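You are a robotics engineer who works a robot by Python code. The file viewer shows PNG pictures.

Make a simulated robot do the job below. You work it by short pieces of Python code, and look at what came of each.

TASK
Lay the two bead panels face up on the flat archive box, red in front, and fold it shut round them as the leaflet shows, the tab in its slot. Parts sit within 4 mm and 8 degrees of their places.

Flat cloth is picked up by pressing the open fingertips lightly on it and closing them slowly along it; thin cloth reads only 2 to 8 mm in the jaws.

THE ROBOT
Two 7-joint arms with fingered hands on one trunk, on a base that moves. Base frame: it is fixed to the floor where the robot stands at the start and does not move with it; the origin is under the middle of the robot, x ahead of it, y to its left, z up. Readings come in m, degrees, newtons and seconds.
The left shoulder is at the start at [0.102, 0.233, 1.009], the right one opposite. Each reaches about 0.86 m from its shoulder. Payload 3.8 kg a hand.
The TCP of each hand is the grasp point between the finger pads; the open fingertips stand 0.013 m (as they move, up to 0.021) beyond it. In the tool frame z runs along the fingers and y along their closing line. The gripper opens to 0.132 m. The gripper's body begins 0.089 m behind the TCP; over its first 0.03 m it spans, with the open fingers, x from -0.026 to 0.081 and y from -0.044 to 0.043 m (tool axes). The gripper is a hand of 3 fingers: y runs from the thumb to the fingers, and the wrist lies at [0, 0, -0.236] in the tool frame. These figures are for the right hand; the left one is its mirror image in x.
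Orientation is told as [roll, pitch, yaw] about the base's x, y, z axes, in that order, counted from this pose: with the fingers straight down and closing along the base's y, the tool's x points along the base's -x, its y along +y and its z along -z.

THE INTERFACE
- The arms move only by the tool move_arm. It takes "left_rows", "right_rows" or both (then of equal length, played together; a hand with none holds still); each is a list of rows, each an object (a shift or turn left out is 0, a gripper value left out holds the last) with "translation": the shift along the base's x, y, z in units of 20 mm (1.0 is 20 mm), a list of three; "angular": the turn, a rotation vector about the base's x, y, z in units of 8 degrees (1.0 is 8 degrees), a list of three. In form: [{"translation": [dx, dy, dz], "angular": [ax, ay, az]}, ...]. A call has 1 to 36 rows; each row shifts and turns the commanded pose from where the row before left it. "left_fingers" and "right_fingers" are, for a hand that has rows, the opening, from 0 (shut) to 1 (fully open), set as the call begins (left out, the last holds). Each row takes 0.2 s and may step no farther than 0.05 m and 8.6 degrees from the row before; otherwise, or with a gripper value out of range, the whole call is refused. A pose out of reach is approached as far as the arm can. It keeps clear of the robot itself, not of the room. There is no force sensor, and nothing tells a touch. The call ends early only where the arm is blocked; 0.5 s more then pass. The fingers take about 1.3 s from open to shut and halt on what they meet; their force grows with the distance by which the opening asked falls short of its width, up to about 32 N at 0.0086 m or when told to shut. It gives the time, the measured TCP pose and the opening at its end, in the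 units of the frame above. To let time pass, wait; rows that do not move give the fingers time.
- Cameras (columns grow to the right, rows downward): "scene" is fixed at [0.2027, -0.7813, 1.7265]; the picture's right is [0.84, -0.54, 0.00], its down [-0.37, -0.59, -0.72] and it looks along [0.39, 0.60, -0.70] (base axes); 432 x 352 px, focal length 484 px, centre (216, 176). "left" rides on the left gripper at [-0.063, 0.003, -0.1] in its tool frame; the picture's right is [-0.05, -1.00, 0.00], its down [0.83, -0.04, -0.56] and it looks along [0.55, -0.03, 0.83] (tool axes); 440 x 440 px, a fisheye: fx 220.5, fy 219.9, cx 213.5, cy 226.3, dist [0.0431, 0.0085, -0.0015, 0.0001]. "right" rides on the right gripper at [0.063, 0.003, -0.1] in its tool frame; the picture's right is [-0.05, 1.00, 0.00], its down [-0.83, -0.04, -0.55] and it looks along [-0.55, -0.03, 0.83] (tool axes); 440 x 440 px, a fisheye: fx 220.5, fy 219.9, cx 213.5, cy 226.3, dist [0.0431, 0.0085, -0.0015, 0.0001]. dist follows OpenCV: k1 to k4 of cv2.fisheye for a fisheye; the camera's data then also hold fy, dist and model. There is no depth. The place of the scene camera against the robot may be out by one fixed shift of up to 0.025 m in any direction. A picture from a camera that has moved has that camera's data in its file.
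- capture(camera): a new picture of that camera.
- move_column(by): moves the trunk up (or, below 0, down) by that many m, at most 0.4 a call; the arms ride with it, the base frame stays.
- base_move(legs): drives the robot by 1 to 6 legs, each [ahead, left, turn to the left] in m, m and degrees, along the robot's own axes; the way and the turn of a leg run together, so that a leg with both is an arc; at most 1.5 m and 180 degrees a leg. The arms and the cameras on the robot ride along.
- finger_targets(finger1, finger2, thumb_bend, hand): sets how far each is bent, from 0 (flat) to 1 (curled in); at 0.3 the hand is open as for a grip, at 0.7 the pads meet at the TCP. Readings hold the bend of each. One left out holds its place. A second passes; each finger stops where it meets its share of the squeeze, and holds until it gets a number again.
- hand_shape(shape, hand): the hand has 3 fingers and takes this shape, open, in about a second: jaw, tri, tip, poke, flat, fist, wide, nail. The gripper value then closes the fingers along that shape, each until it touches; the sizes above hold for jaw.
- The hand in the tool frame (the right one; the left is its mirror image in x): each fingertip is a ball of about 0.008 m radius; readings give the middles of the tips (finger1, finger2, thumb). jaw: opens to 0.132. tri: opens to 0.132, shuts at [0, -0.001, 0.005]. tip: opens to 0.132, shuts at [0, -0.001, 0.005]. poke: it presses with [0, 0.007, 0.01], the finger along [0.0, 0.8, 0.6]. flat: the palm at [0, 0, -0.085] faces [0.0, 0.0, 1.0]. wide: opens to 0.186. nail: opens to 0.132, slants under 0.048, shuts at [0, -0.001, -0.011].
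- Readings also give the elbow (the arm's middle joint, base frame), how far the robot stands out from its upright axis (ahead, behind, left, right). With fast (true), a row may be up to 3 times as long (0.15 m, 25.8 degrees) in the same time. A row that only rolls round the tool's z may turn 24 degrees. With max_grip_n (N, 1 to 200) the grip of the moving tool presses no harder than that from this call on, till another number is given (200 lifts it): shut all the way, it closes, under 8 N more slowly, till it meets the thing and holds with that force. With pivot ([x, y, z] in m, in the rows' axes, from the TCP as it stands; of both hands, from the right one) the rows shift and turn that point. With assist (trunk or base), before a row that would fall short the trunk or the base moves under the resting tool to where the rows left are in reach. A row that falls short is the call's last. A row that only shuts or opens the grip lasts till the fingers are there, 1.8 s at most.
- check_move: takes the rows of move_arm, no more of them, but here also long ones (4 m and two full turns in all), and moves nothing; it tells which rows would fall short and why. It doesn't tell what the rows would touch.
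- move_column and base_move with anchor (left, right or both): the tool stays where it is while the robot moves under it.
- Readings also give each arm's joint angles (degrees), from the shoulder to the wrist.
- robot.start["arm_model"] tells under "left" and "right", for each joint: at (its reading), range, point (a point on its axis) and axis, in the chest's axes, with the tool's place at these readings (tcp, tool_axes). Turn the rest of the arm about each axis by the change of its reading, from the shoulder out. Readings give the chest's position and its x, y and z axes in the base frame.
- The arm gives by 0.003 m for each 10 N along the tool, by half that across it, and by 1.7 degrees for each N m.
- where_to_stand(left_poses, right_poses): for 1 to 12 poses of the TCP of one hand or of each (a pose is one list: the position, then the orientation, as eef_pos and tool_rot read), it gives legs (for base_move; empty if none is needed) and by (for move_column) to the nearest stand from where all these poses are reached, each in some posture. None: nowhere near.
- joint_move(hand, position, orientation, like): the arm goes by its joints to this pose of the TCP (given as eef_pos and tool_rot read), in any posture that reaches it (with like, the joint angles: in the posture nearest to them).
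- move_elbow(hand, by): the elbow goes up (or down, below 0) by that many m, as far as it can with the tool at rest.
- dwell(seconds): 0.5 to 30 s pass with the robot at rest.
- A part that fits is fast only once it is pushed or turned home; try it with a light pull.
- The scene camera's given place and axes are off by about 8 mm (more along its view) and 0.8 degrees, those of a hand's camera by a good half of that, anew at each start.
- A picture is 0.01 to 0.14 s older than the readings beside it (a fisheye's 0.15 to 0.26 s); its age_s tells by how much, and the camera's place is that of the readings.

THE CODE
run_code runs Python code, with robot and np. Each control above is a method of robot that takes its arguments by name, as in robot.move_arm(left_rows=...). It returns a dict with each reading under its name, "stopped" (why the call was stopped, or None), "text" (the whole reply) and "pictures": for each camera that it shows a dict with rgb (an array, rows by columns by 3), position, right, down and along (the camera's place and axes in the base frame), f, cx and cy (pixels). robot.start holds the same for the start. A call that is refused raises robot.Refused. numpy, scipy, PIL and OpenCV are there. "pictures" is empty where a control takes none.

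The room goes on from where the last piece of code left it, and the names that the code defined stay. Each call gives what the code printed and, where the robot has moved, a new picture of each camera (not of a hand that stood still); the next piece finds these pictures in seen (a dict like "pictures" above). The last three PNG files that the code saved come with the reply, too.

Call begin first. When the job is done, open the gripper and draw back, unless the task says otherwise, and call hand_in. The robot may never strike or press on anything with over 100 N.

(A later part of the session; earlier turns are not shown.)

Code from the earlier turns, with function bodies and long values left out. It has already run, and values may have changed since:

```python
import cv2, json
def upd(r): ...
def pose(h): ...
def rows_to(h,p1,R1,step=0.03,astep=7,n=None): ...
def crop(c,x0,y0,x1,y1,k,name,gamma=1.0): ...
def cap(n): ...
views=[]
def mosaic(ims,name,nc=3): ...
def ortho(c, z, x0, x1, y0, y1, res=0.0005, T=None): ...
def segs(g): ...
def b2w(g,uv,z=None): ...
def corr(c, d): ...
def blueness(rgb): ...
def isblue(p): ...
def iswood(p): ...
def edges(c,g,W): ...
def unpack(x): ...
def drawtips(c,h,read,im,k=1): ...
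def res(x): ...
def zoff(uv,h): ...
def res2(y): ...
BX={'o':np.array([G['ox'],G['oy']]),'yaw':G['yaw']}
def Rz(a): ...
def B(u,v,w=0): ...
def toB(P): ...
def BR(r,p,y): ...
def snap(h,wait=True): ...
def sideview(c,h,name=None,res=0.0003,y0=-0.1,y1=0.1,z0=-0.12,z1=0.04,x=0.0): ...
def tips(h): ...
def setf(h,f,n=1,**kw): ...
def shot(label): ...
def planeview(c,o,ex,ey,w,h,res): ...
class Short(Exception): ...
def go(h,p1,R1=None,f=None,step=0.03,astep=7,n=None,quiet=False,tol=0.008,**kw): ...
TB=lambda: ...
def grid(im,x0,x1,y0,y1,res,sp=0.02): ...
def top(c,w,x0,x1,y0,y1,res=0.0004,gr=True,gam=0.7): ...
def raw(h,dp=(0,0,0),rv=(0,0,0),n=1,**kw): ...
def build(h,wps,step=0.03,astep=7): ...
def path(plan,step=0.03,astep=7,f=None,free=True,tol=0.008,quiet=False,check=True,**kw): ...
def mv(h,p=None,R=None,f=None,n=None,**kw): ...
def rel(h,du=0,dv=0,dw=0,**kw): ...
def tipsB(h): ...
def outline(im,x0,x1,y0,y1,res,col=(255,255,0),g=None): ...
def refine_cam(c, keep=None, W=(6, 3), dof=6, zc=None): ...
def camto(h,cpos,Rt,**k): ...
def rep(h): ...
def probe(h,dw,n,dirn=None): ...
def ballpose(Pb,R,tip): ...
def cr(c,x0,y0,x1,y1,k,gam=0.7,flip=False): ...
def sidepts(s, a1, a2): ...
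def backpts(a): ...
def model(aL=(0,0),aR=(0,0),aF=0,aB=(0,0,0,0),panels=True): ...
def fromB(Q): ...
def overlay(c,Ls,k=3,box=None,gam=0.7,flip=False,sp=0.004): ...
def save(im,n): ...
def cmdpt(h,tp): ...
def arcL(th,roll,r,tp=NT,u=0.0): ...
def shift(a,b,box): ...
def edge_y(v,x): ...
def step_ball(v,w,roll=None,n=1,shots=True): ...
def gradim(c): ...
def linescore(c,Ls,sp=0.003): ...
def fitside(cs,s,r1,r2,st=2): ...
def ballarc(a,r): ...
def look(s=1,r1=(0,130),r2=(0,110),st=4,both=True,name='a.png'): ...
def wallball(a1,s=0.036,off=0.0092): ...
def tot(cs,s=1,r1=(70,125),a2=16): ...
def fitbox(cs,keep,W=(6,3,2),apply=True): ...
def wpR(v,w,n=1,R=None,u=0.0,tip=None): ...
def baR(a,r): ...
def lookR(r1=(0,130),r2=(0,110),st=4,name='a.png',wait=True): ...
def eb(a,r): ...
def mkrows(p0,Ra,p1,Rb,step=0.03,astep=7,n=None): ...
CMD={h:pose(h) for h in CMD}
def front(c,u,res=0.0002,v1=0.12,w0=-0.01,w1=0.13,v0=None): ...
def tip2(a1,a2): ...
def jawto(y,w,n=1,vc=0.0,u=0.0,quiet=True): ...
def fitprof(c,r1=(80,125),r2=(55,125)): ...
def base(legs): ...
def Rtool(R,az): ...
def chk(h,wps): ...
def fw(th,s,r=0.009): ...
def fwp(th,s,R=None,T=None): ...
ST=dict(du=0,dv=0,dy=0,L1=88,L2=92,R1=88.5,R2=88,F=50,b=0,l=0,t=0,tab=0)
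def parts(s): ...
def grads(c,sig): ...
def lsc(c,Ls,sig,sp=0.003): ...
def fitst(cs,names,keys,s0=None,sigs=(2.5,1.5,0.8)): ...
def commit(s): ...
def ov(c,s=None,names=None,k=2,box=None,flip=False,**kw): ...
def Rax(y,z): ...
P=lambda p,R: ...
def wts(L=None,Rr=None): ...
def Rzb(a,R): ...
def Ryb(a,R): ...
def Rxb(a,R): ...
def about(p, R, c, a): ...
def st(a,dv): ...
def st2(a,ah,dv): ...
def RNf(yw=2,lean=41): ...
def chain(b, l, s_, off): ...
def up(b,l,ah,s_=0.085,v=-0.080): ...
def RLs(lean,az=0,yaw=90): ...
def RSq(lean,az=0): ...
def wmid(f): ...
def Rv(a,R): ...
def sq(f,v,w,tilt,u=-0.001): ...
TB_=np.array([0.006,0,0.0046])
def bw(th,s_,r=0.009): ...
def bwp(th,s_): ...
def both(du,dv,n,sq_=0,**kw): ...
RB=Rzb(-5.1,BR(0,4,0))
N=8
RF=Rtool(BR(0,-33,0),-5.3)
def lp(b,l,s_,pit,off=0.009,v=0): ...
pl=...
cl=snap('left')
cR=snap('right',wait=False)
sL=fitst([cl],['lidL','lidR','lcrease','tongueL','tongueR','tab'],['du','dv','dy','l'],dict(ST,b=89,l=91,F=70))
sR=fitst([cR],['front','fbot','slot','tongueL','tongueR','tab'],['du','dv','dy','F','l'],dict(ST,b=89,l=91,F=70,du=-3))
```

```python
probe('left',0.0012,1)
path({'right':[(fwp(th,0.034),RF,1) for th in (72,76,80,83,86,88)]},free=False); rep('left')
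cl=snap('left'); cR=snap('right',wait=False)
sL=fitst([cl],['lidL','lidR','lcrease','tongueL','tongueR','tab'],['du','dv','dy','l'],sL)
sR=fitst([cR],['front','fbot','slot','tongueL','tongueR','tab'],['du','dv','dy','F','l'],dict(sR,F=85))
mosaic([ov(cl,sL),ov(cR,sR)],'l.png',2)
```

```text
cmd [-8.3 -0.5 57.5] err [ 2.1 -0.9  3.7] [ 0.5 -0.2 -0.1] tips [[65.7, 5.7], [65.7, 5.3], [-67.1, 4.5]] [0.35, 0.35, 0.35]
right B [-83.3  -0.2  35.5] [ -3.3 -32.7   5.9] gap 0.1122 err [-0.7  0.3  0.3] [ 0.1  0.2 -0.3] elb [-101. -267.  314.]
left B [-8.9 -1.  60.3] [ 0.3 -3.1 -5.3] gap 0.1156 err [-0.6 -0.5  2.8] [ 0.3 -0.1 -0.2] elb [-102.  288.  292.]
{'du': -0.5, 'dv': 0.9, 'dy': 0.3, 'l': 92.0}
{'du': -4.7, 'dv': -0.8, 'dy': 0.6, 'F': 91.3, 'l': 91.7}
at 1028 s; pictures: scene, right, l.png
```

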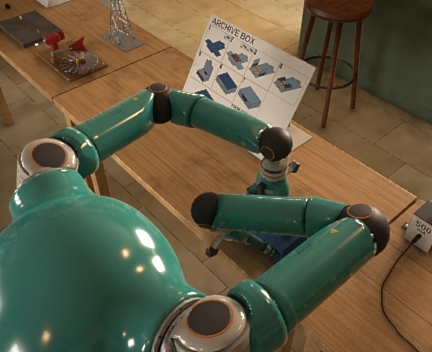

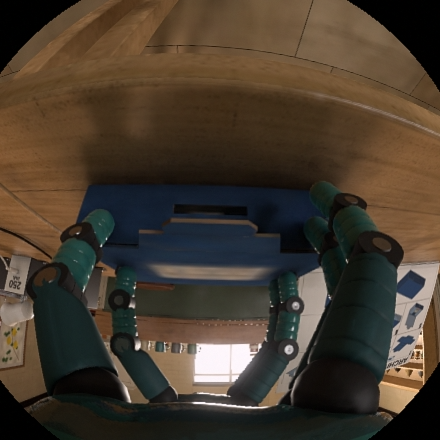

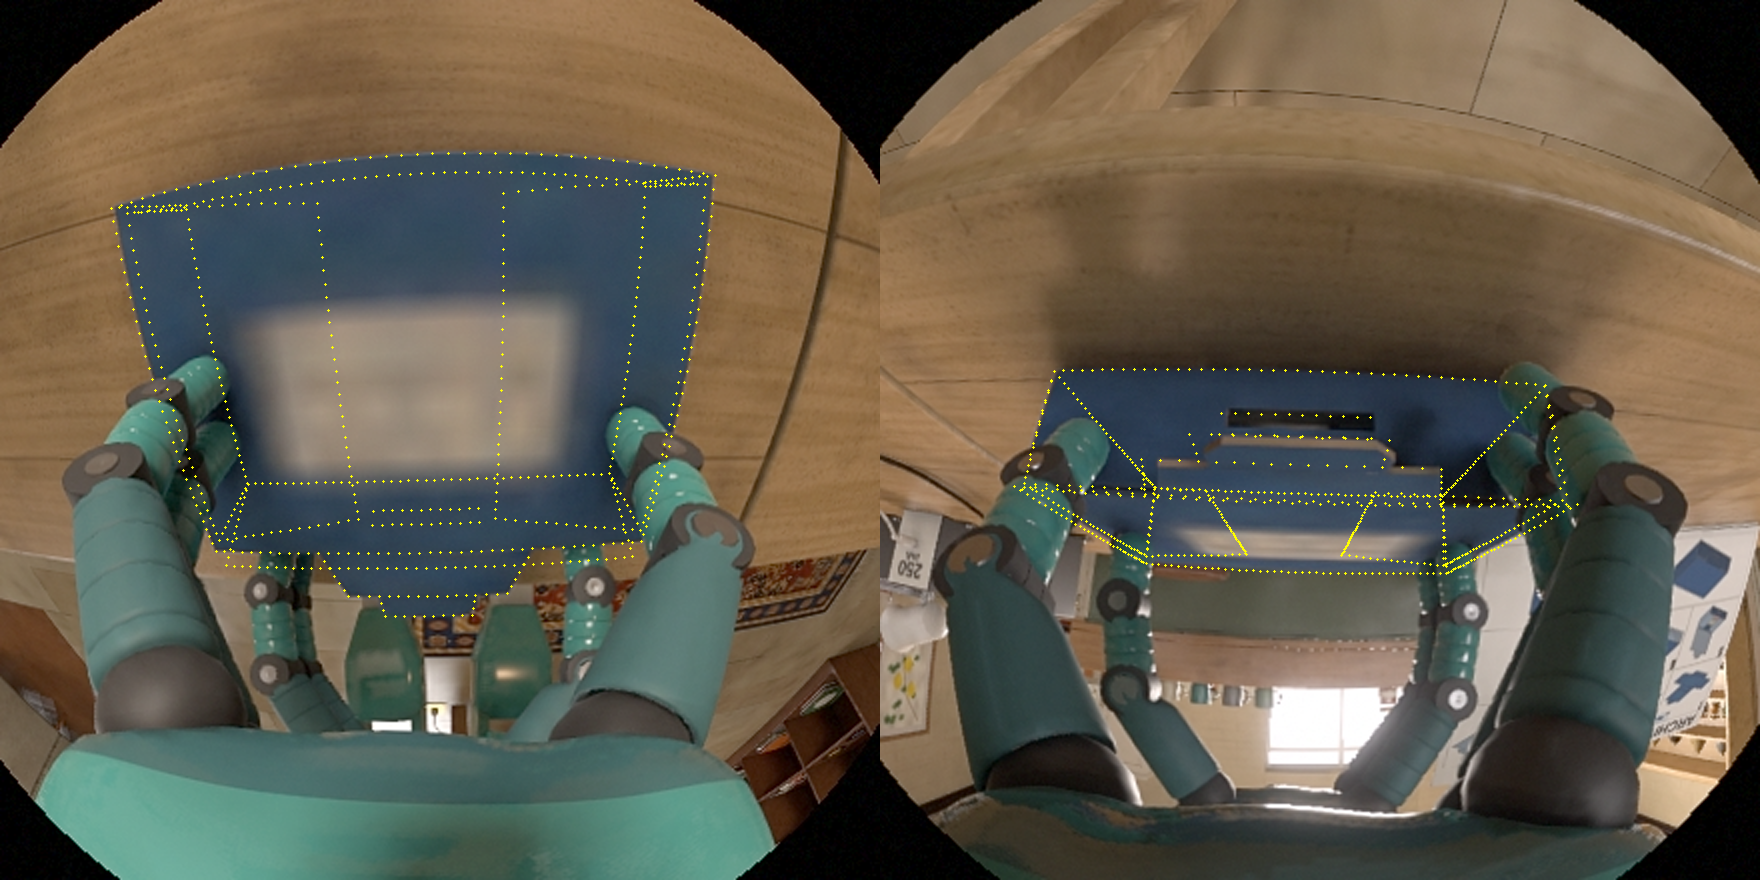

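```python
mv('right',fwp(90,0.034),RF,free=False,n=1)
upd(robot.dwell(seconds=20))
rel('left',dw=-0.003,free=False,n=2,tol=0.02)
path({'right':[(fwp(th,0.034),RF,1) for th in (88,85,82,78,74,70,66,62)]},free=False); rep('left')
cl=snap('left'); cR=snap('right',wait=False)
sL=fitst([cl],['lidL','lidR','lcrease','tongueL','tongueR','tab'],['du','dv','dy','l'],sL)
for F0 in (72,88): sR=fitst([cR],['front','fbot','slot','tongueL','tongueR','tab'],['du','dv','dy','F','l'],dict(sR,F=F0))
mosaic([ov(cl,sL,['lidL','lidR']),ov(cR,sR,['front','slot'])],'l.png',2)
```

```text
right B [-84.   -1.3  36. ] [ -3.3 -32.7   5.9] gap 0.113 err [-2.6 -0.8  0.5] [ 0.1  0.2 -0.3] elb [-101. -266.  313.]
left B [-8.2 -1.  60.8] [ 0.5 -3.2 -5.2] gap 0.1158 err [ 0.1 -0.5  6.3] [ 0.5 -0.2 -0.1] elb [-102.  287.  293.]
right B [-98.2  -0.4  27.5] [ -3.3 -32.7   6. ] gap 0.1125 err [-1.9  0.1  0.2] [ 0.1  0.2 -0.2] elb [-100. -261.  304.]
left B [-8.3 -1.3 60.7] [ 0.4 -3.1 -5.2] gap 0.1158 err [-0.  -0.7  6.2] [ 0.4 -0.1 -0.1] elb [-102.  285.  291.]
{'du': 0.0, 'dv': 0.3, 'dy': 0.6, 'l': 91.9}
{'du': -1.4, 'dv': 0.5, 'dy': -0.1, 'F': 66.2, 'l': 91.7}
{'du': -1.3, 'dv': 1.2, 'dy': 0.4, 'F': 112.0, 'l': 91.7}
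at 1052 s; pictures: scene, right, l.png
```

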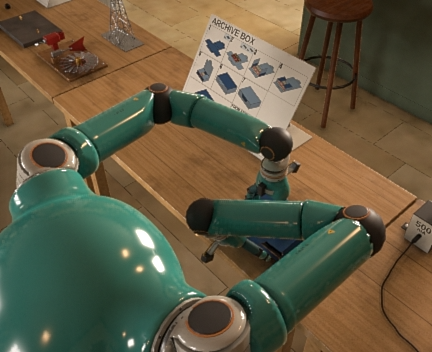

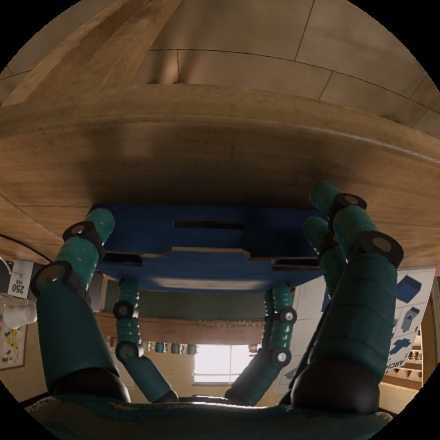

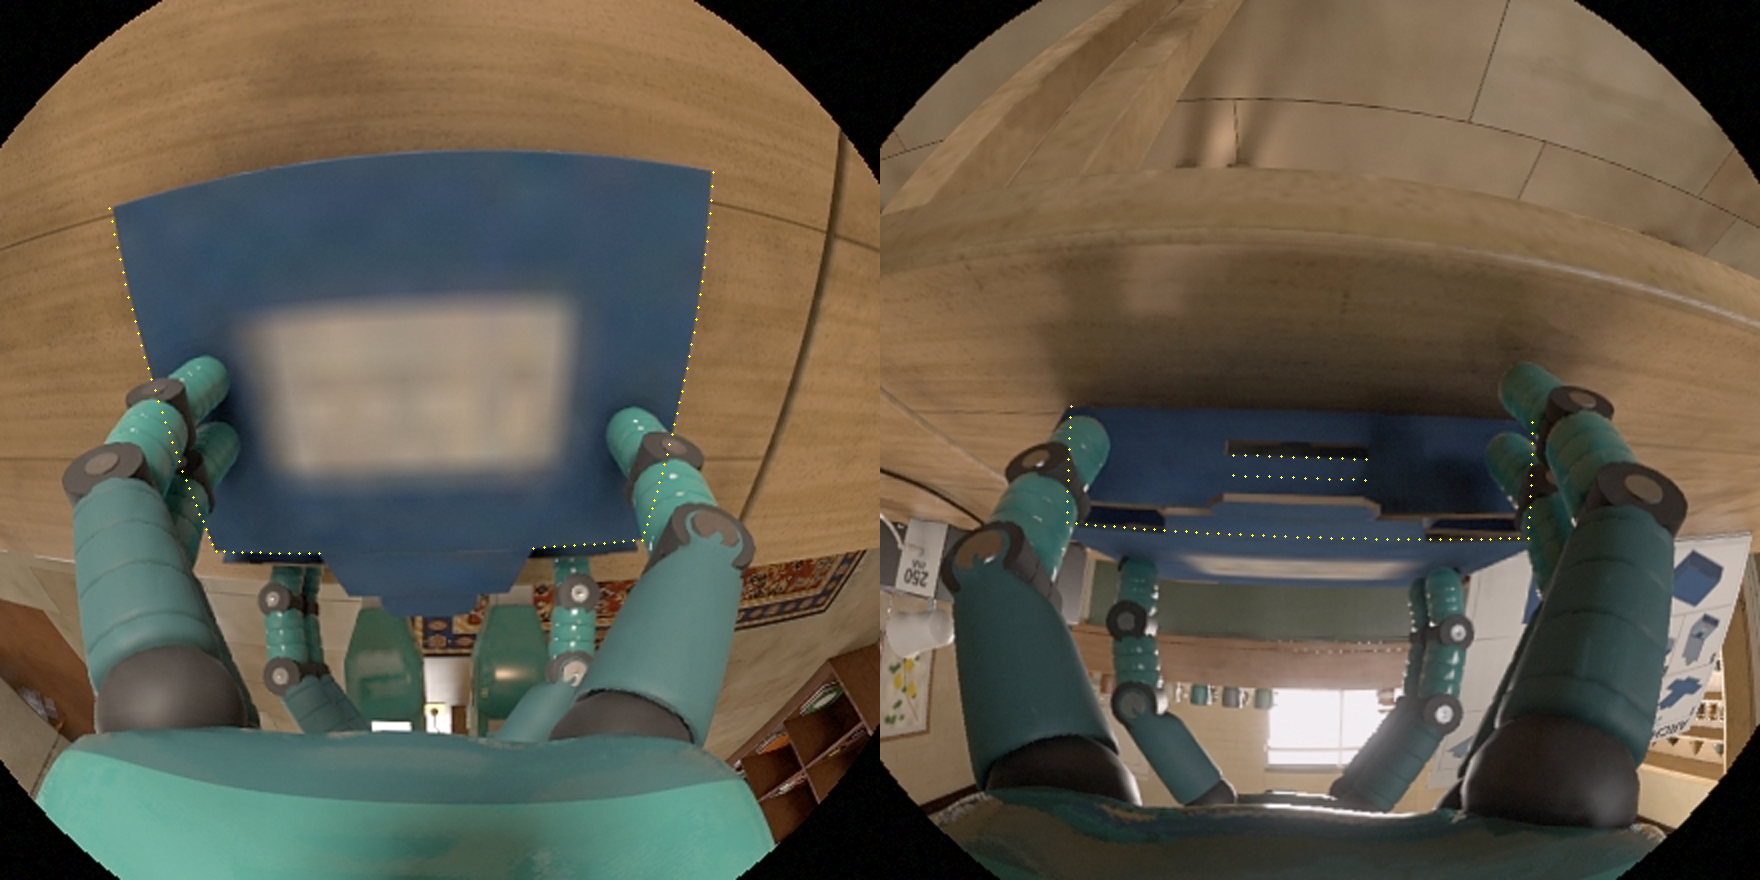

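```python
commit(dict(ST,du=-0.5,dv=0.3,dy=0.3,b=89,l=92,F=70))
rel('right',du=-0.025,dw=0.008,n=3)
setf('right',0.55,n=3); tr=tips('right'); print((tr*1000).round(1))
def two(PF,PT_uw,pit,tF,tT):
    # F ball exactly at PF (box frame); thumb at given (u,w), on the -v side
    D=np.linalg.norm(tF-tT); du,dw=PT_uw[0]-PF[0],PT_uw[1]-PF[2]
    PT=np.array([PT_uw[0],PF[1]-np.sqrt(D*D-du*du-dw*dw),PT_uw[1]])
    e1=(np.array(PF)-PT)/D; zn=np.array([np.sin(np.radians(-pit)),0,-np.cos(np.radians(pit))]); e2=zn-e1*(zn@e1); e2/=np.linalg.norm(e2)
    f1=(tF-tT)/D; f2=np.array([0,0,1.])-f1*f1[2]; f2/=np.linalg.norm(f2)
    R=Rz(BX['yaw'])@np.stack([e1,e2,np.cross(e1,e2)],1)@np.stack([f1,f2,np.cross(f1,f2)],1).T
    return B(*PF)-R@tF,R
tF=np.array([-0.012,0.0443,0.005]); tT=np.array([0,-0.0455,0.004])
TC=np.array([-0.0687,0.0456])
def tg(t,s_,off=0.009,TC_=None,ld=181):
    c=TC if TC_ is None else TC_; a_=np.radians(ld+t); return c+s_*np.array([np.cos(a_),np.sin(a_)])+off*np.array([np.sin(a_),-np.cos(a_)])
def Fw(th,v=0.072,s_=0.034): q=fw(th,s_); return (q[0],v,q[1])
p,R=two((-0.115,0.072,0.032),(-0.128,0.064),-33,tF,tT); mv('right',p,R)
p,R=two(Fw(64),(-0.103,0.062),-33,tF,tT); mv('right',p,R,step=0.008)
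path({'right':[two(Fw(th),(-0.103+0.011*(th-64)/25,0.062),-33,tF,tT)+(1,) for th in (69,74,79,84,87,89)]},free=False)
print((tipsB('right')*1000).round(1))
cl=snap('left'); cR=snap('right',wait=False)
ST['F']=89
mosaic([ov(cl),ov(cR)],'l.png',2)
```

```text
right B [-120.5    0.2   36.2] [ -3.3 -32.7   5.7] gap 0.1125 err [0.4 0.6 0.9] [ 0.1  0.2 -0.2] elb [-100. -250.  308.]
[[ 12.   44.    4.7]
 [-11.7  44.3   5.3]
 [ -0.2 -44.5   3.2]]
right B [-129.8   30.8   47.4] [-28.6 -29.4  13.5] gap 0.0719 err [-0.9 -0.3 -0.8] [-0.2  0.1  0.1] elb [-128. -117.  368.]
right B [-103.1   32.7   43.8] [-30.2 -29.4  12.6] gap 0.0719 err [-0.3  0.8 -1.2] [ 0.1 -0.1 -0.1] elb [-136. -112.  378.]
right B [-92.4  30.2  49.9] [-24.7 -30.6   8.6] gap 0.0727 err [-1.8 -0.8  1.2] [ 0.  -0.5  0.3] elb [-128. -133.  384.]
[[-96.9  68.   24.3]
 [-76.   71.5  35.4]
 [-93.9 -12.2  63.5]]
at 1060 s; pictures: scene, right, l.png
```

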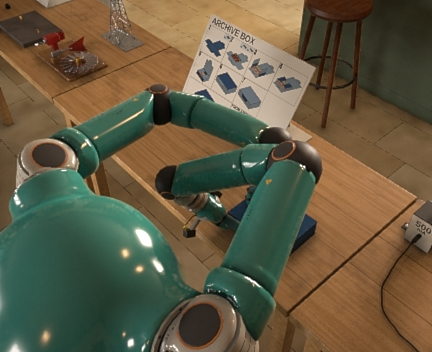

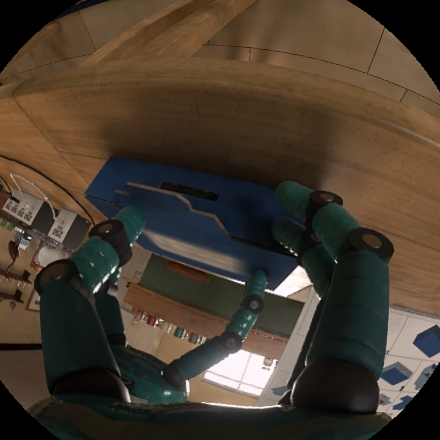

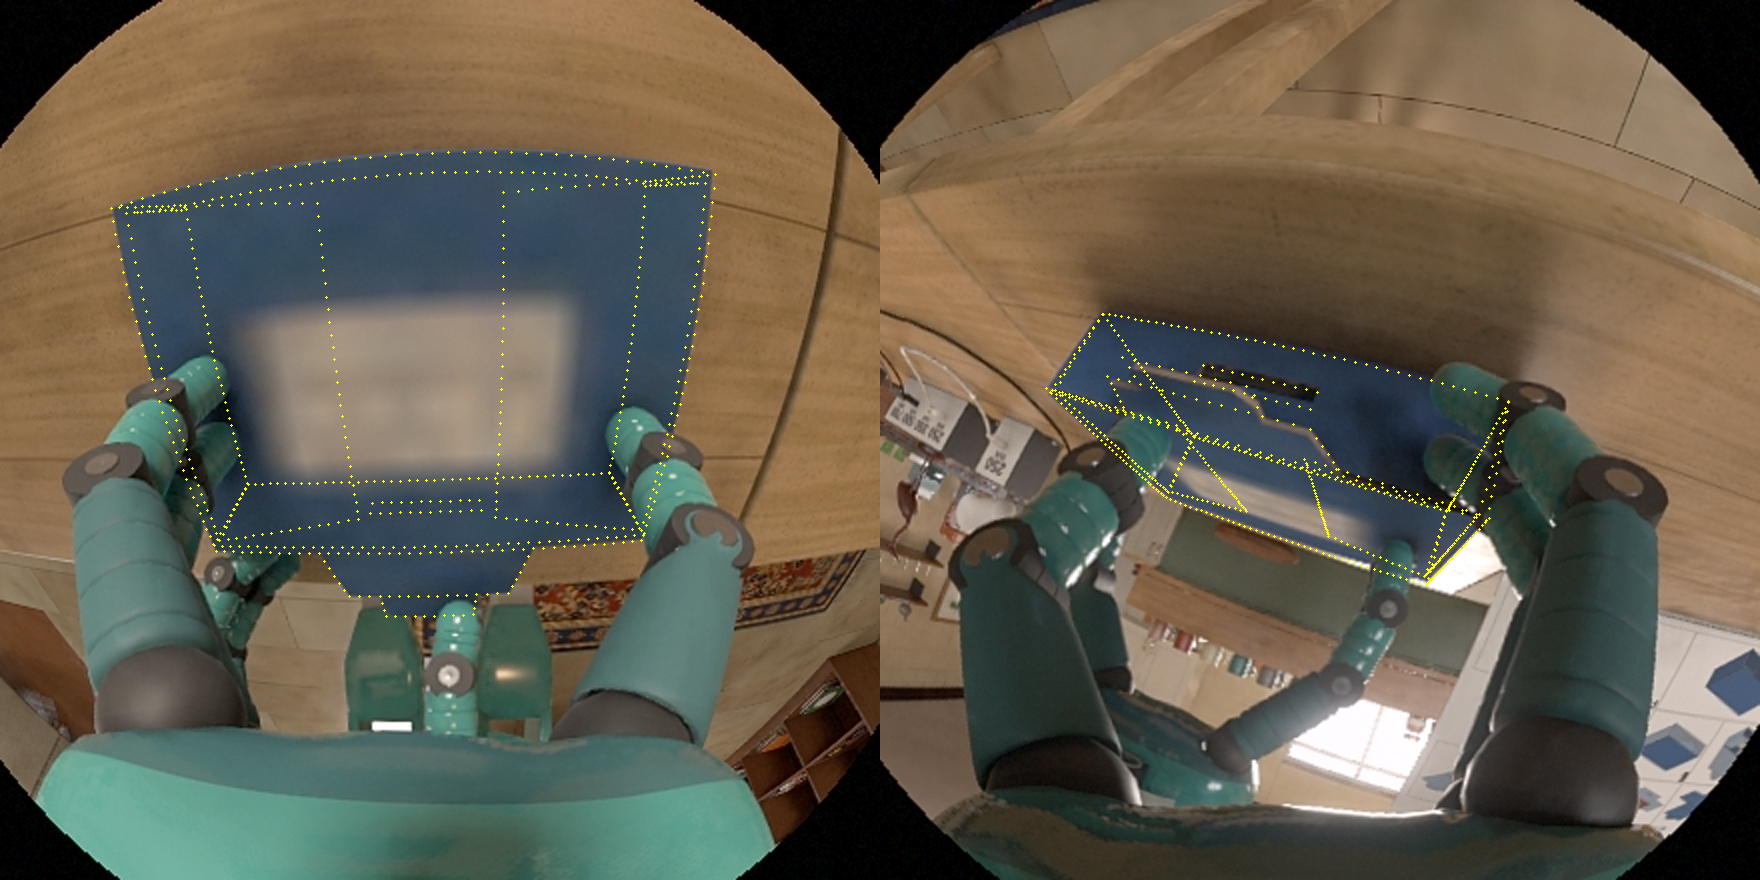

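```python
path({'right':[two(Fw(90.5),tg(t,0.0245-0.005*t/95),-33,tF,tT)+(1,) for t in (-8,0,8,16,24,32,40,48,56,64,72,80,86,90)]},free=False); rep('left')
print((tipsB('right')*1000).round(1))
cl=snap('left'); cR=snap('right',wait=False)
sR=fitst([cR],['front','fbot','tongueL','tongueR','tab','lidL'],['du','dv','dy','t','tab'],dict(ST,t=88,du=-2))
mosaic([ov(cl,sR,['lidL','lidR','tcrease']),ov(cR,sR,['front','tongueL','tongueR','tab','lidL','lidR'])],'l.png',2)
```

```text
right B [-84.3  25.6  31.7] [  2.9 -34.    2.7] gap 0.0735 err [-1.4 -1.4  0.9] [ 0.1 -0.5  0. ] elb [-102. -227.  378.]
left B [-7.9 -1.3 60.9] [ 0.2 -3.2 -5.6] gap 0.1159 err [-0.1 -0.5  6.4] [ 0.2 -0.2 -0.2] elb [-101.  286.  288.]
[[-95.   69.4  22.9]
 [-74.6  70.4  35.8]
 [-77.1 -18.3  25.4]]
{'du': -0.6, 'dv': -2.3, 'dy': 0.4, 't': 89.1, 'tab': -30.8}
at 1064 s; pictures: scene, right, l.png
```

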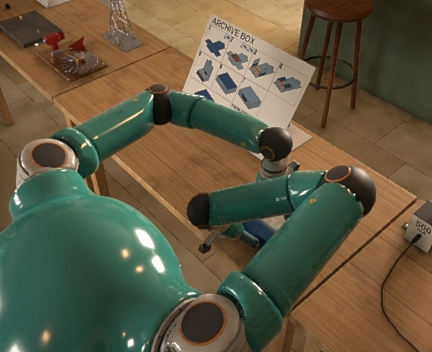

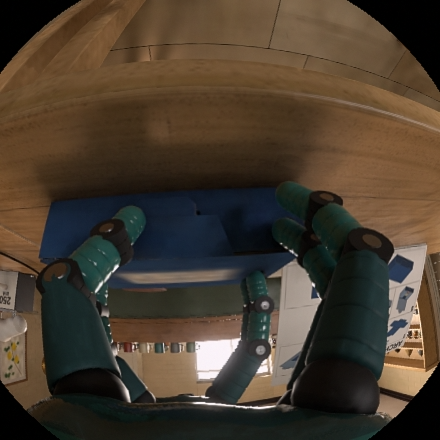

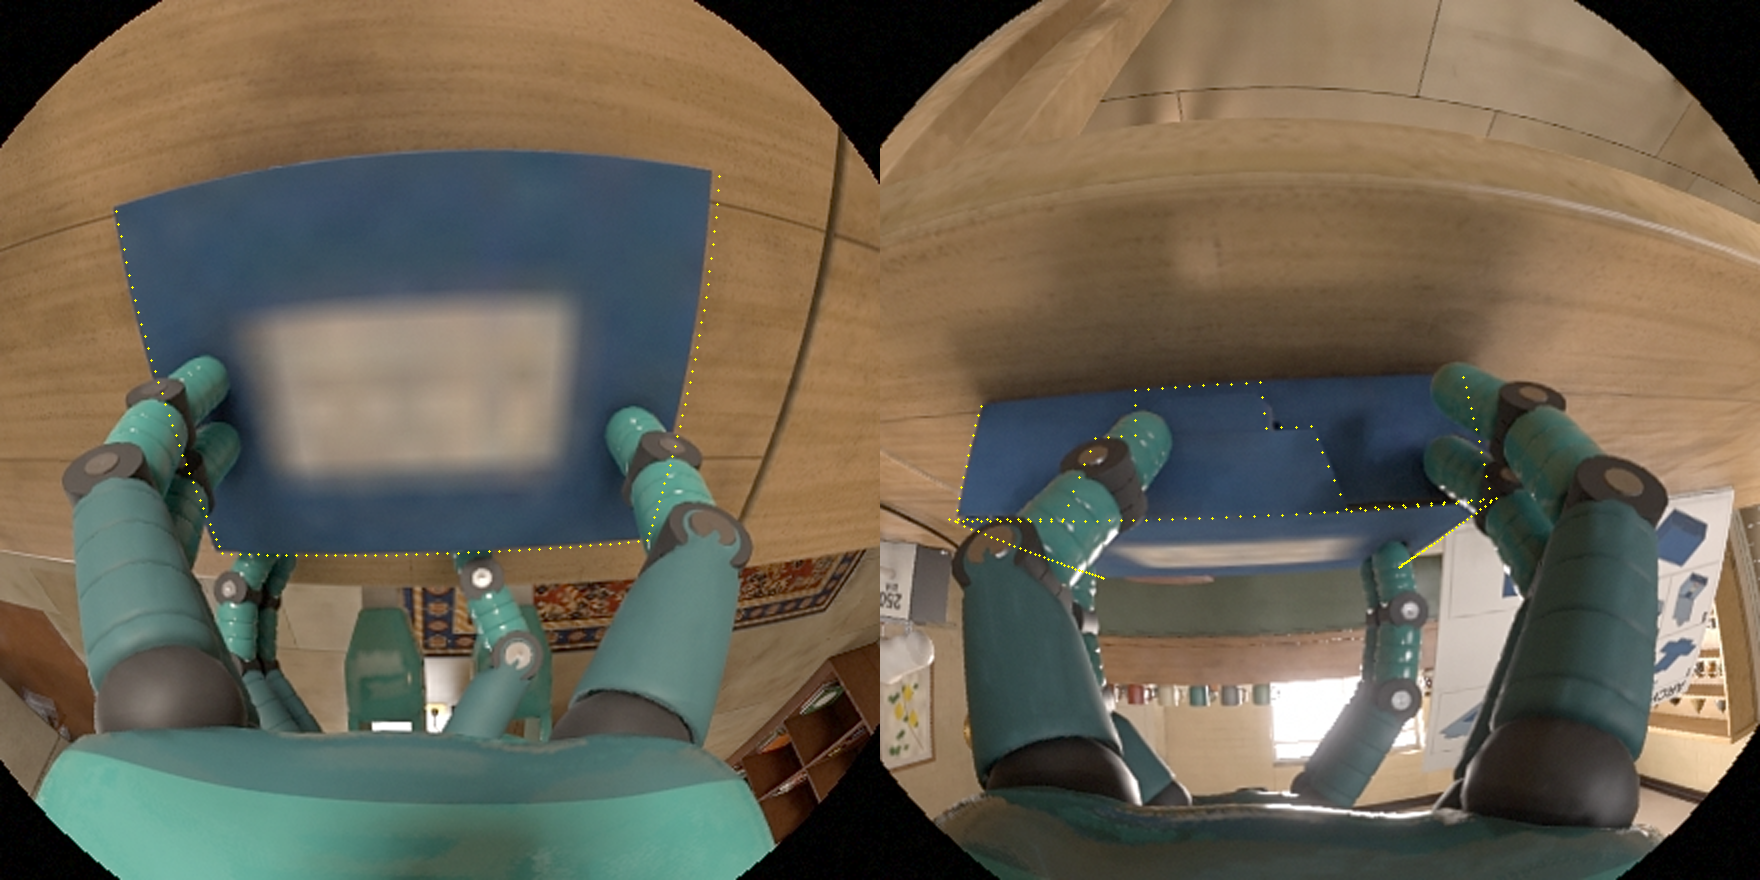

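```python
im0=cr(cR,90,160,290,290,5,gam=0.5,flip=True)
upd(robot.dwell(seconds=15))
path({'right':[two(Fw(90.5),tg(t,0.0195+0.003*(90-t)/40),-33,tF,tT)+(1,) for t in (84,76,68,60,52,45)]},free=False)
cR=snap('right')
sR=fitst([cR],['front','fbot','tongueL','tongueR','tab','lidL'],['du','dv','dy','t','tab'],dict(ST,t=65,du=-2))
im1=cr(cR,90,160,290,290,5,gam=0.5,flip=True)
mosaic([im0,im1],'l.png',1); save(ov(cR,sR,['front','tongueL','tongueR','tab','lidL','lidR'],k=5,box=(90,160,290,290),flip=True),'r.png')
```

```text
right B [-90.2  28.1  34.9] [ -4.5 -32.3  -2. ] gap 0.0736 err [-0.5 -0.7 -0.9] [-0.1 -0.1  0. ] elb [-107. -190.  378.]
{'du': -1.1, 'dv': -1.4, 'dy': -0.3, 't': 90.3, 'tab': -39.6}
at 1081 s; pictures: scene, right, l.png, r.png
```

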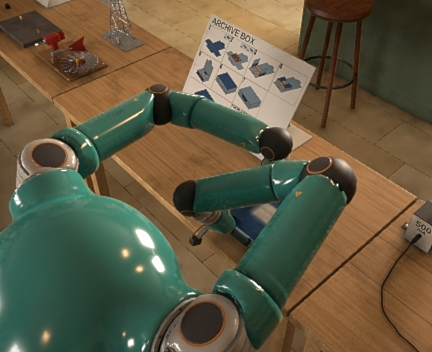

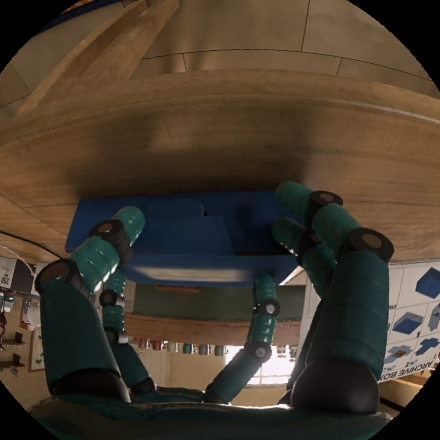

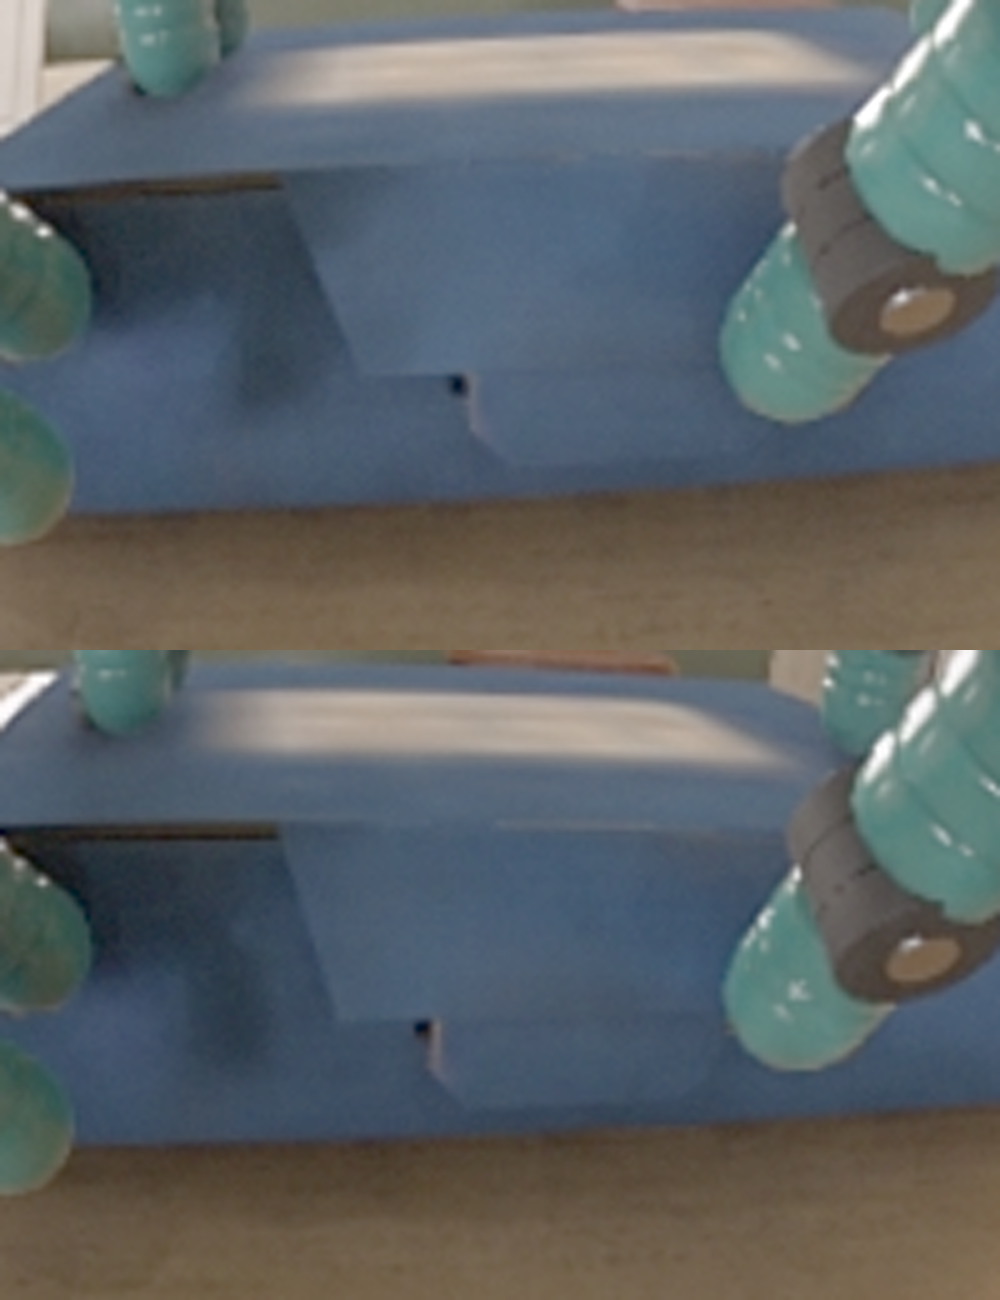

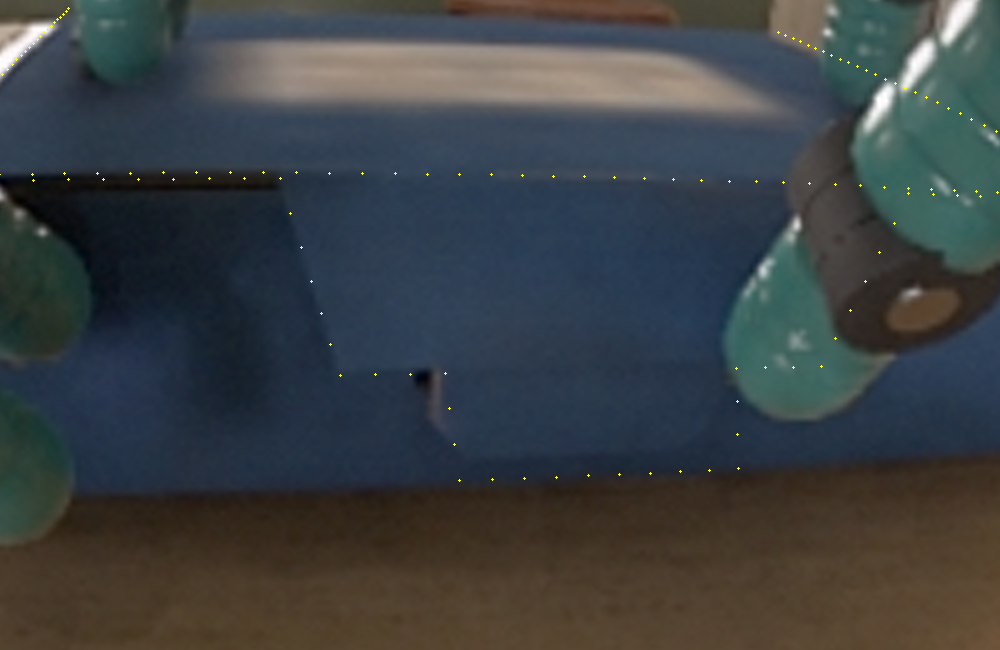

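```python
path({'right':[two(Fw(th),(-0.091-0.02*(90-th)/28,0.037),-33,tF,tT)+(1,) for th in (87,83,78,72,66,62)]},free=False)
cR0=snap('right')
sR=fitst([cR0],['front','fbot','tongueL','tongueR','lidL'],['du','dv','dy','t','F'],dict(ST,t=85,du=-2))
mv('right',B(-0.135,0.0,0.05),BR(0,-28,0))
setf('right',1.0,n=2)
mv('right',B(-0.135,-0.1,0.07),BR(0,-10,40))
mv('right',B(-0.10,-0.135,0.05),Rxb(30,BR(0,0,80)))
cR=snap('right')
mosaic([ov(cR0,sR,['front','tongueL','tongueR','tab','lidL','lidR']),ov(cR,sR,['front','tongueL','tongueR','tab','lidL','lidR'])],'l.png',2)
```

```text
right B [-107.8   29.    32.6] [-11.7 -31.6  -1.1] gap 0.0736 err [-0.6 -1.   0.2] [ 0.  -0.3  0.3] elb [-116. -157.  376.]
{'du': 0.1, 'dv': -2.2, 'dy': -0.3, 't': 94.7, 'F': 89.8}
right B [-136.3    0.    49.9] [  0.5 -28.4  -0.3] gap 0.0736 err [-1.3  0.  -0.1] [ 0.4 -0.4 -0. ] elb [-107. -228.  392.]
right B [-135.7  -99.9   69.9] [  0.2 -10.4  40.1] gap 0.1309 err [-0.7  0.1 -0.1] [ 0.4 -0.2  0.2] elb [-160. -396.  434.]
right B [ -98.4 -136.2   50.5] [  5.5 -29.6  78.4] gap 0.1309 err [ 1.6 -1.2  0.5] [ 0.1 -0.2 -0.2] elb [-223. -492.  387.]
at 1090 s; pictures: scene, right, l.png
```

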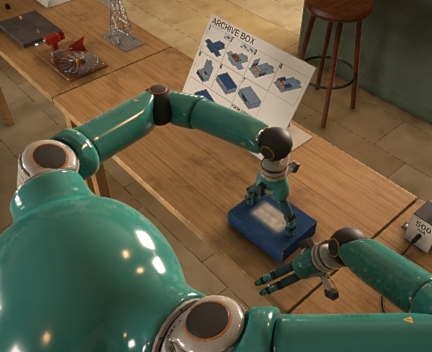

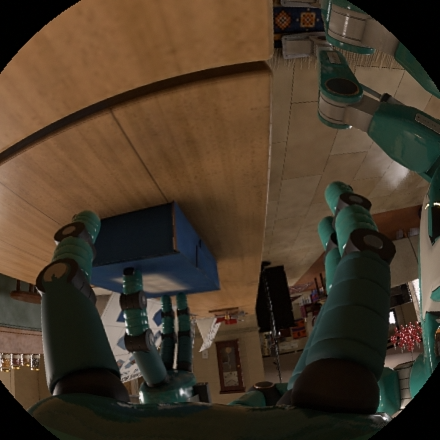

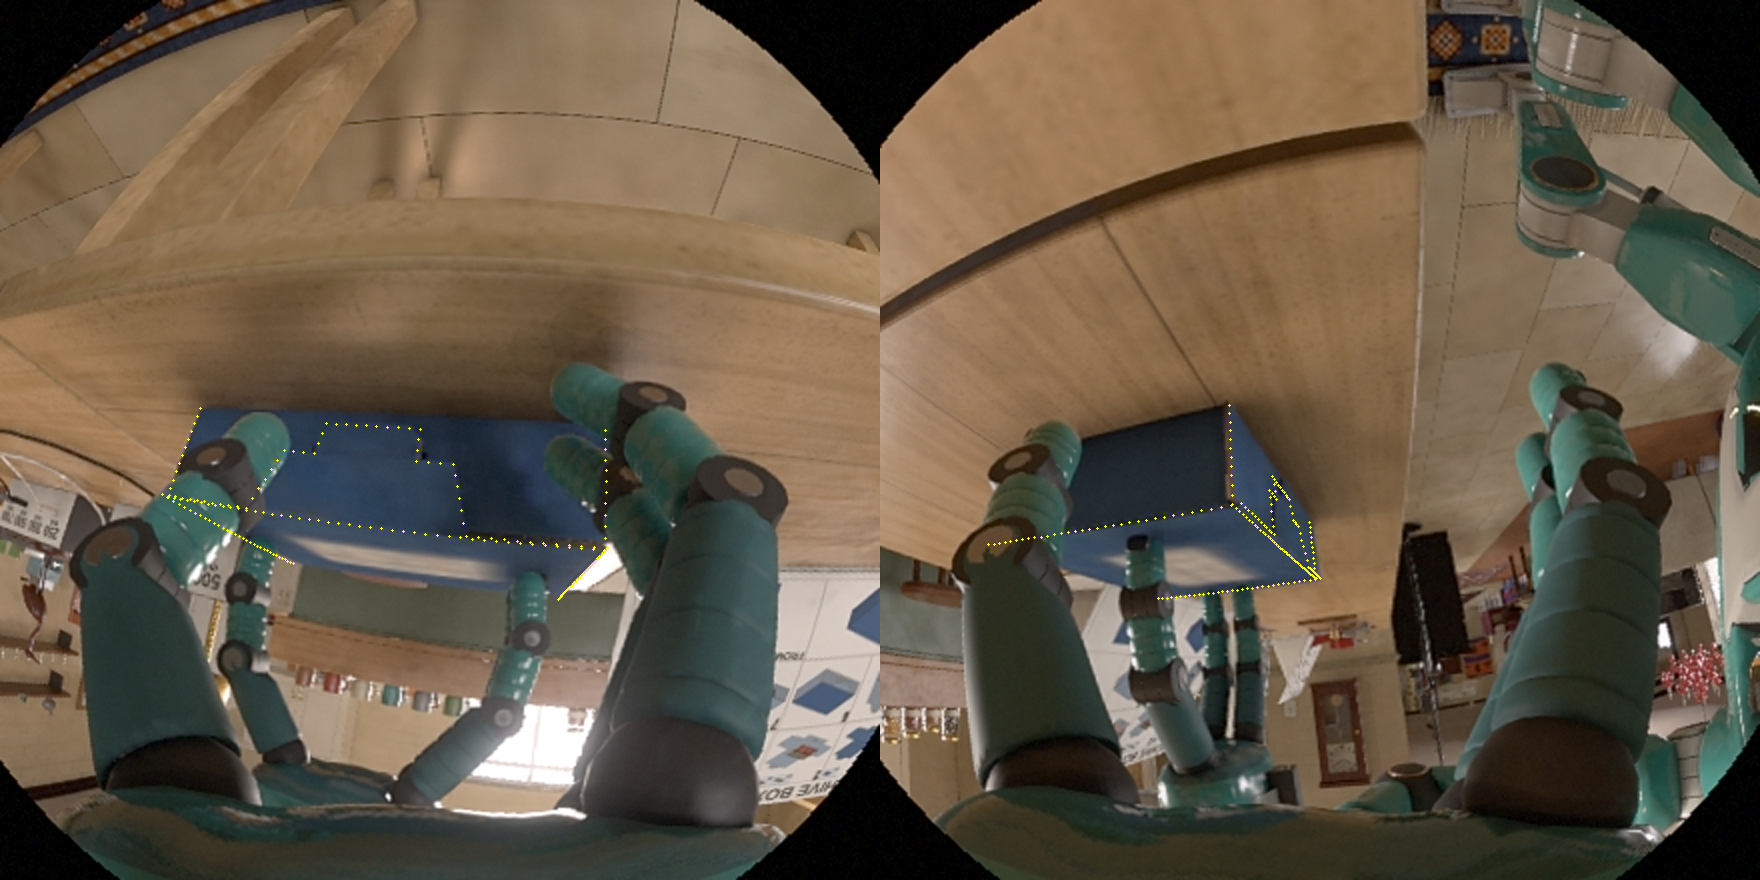

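```python
imA=cr(cR,150,190,250,300,7,gam=0.5,flip=True)
rel('left',dw=0.006,n=4,free=False,tol=0.02)
rel('left',dw=0.006,n=4,free=False)
rel('left',dw=0.03,n=5)
cR=snap('right'); cl=snap('left',wait=False)
imB=cr(cR,150,190,250,300,7,gam=0.5,flip=True)
mosaic([imA,imB],'r.png',2)
sL=fitst([cl],['lidL','lidR','lcrease','tcrease'],['du','dv','dy','l'],dict(ST,t=90))
save(ov(cl,sL,['lidL','lidR','lcrease','tcrease']),'l.png')
```

```text
left B [-8.1 -0.7 61.3] [ 0.6 -3.  -5.4] gap 0.1158 err [-0.3  0.1  0.8] [ 0.6 -0.1  0. ] elb [-100.  285.  287.]
left B [-8.9 -1.3 66.7] [ 0.  -3.  -5.5] gap 0.115 err [-1.1 -0.5  0.2] [-0.   0.  -0.1] elb [-100.  290.  291.]
left B [-7.3 -2.2 96.2] [-0.  -3.1 -5.5] gap 0.1146 err [ 0.4 -1.4 -0.3] [-0.  -0.1 -0.1] elb [-101.  286.  305.]
{'du': 0.5, 'dv': -0.2, 'dy': 0.4, 'l': 92.6}
at 1094 s; pictures: scene, left, r.png, l.png
```

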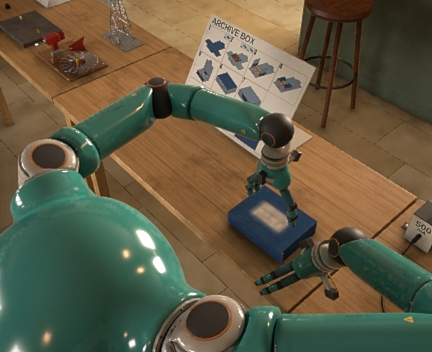

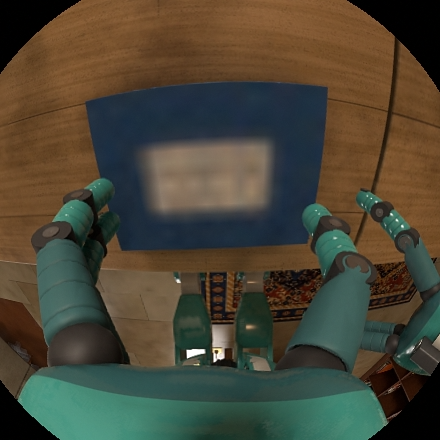

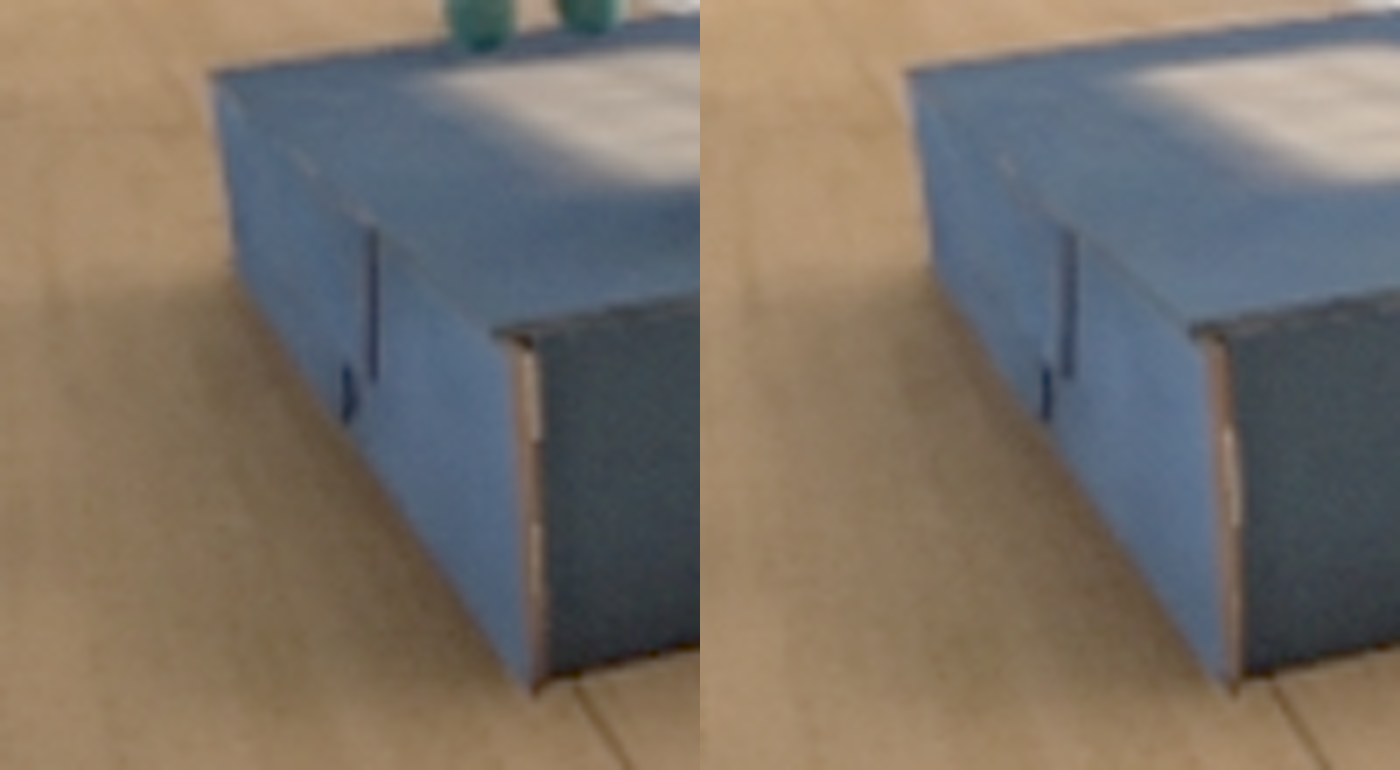

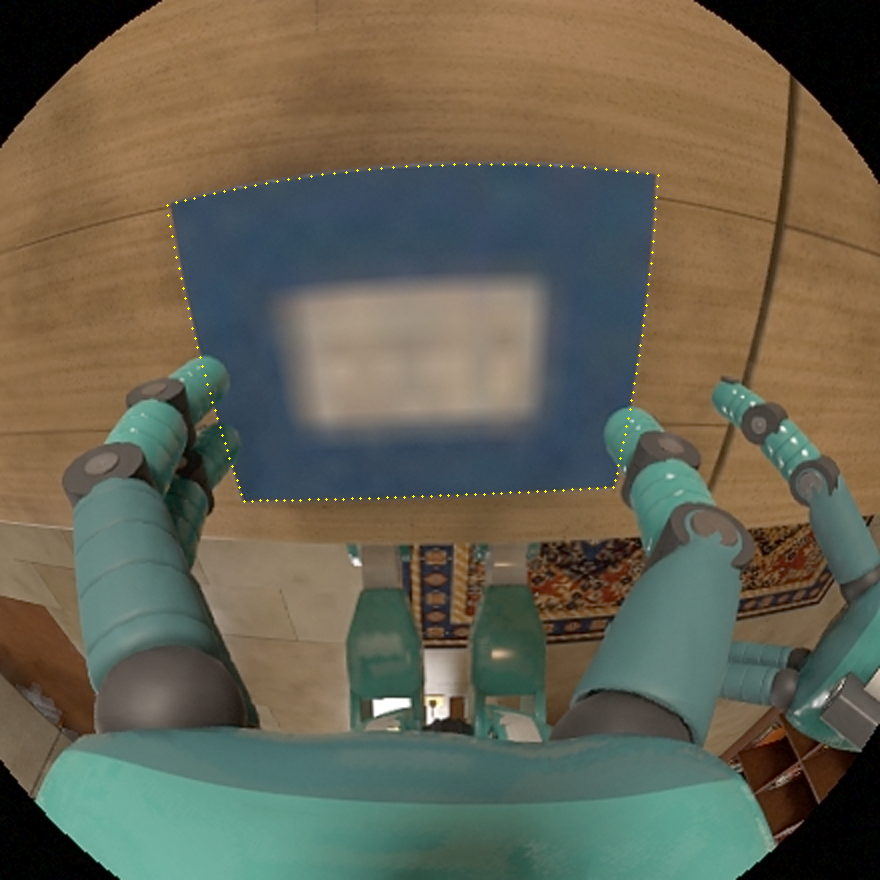

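```python
cands=[]
allc={}
for i,c in enumerate(views): allc['v%d'%i]=c
for k,v in list(globals().items()):
    if isinstance(v,dict) and 'rgb' in v and 'position' in v: allc[k]=v
tgt=B(0.235,0.28,0.12)
for k,c in allc.items():
    d=tgt-np.array(c['position']); ang=np.degrees(np.arccos(d@np.array(c['along'])/np.linalg.norm(d)))
    if ang<50 and toB(c['position'])[0]<0.2: cands.append((round(np.linalg.norm(d),3),round(ang),k))
cands.sort(); print(cands[:8])
import glob; print(glob.glob('*.png'))
for j,(d,a_,k) in enumerate(cands[:2]): save(cv2.resize(allc[k]['rgb'],None,fx=2.5,fy=2.5,interpolation=cv2.INTER_CUBIC),'lf%d.png'%j)
```

```text
[(np.float64(0.211), 25, 'cC'), (np.float64(0.211), 25, 'v37'), (np.float64(0.211), 28, 'cB'), (np.float64(0.211), 28, 'v36'), (np.float64(0.229), 8, 'v34'), (np.float64(0.273), 20, 'v35'), (np.float64(0.287), 33, 'cA'), (np.float64(0.287), 33, 'v33')]
['r.png', 'leaf.png', 'l2.png', 'a.png', 'c.png', 's.png', 'l.png', 'scene_big.png', 'o2.png', 'o.png', 'b.png']
at 1094 s; pictures: lf0.png, lf1.png
```

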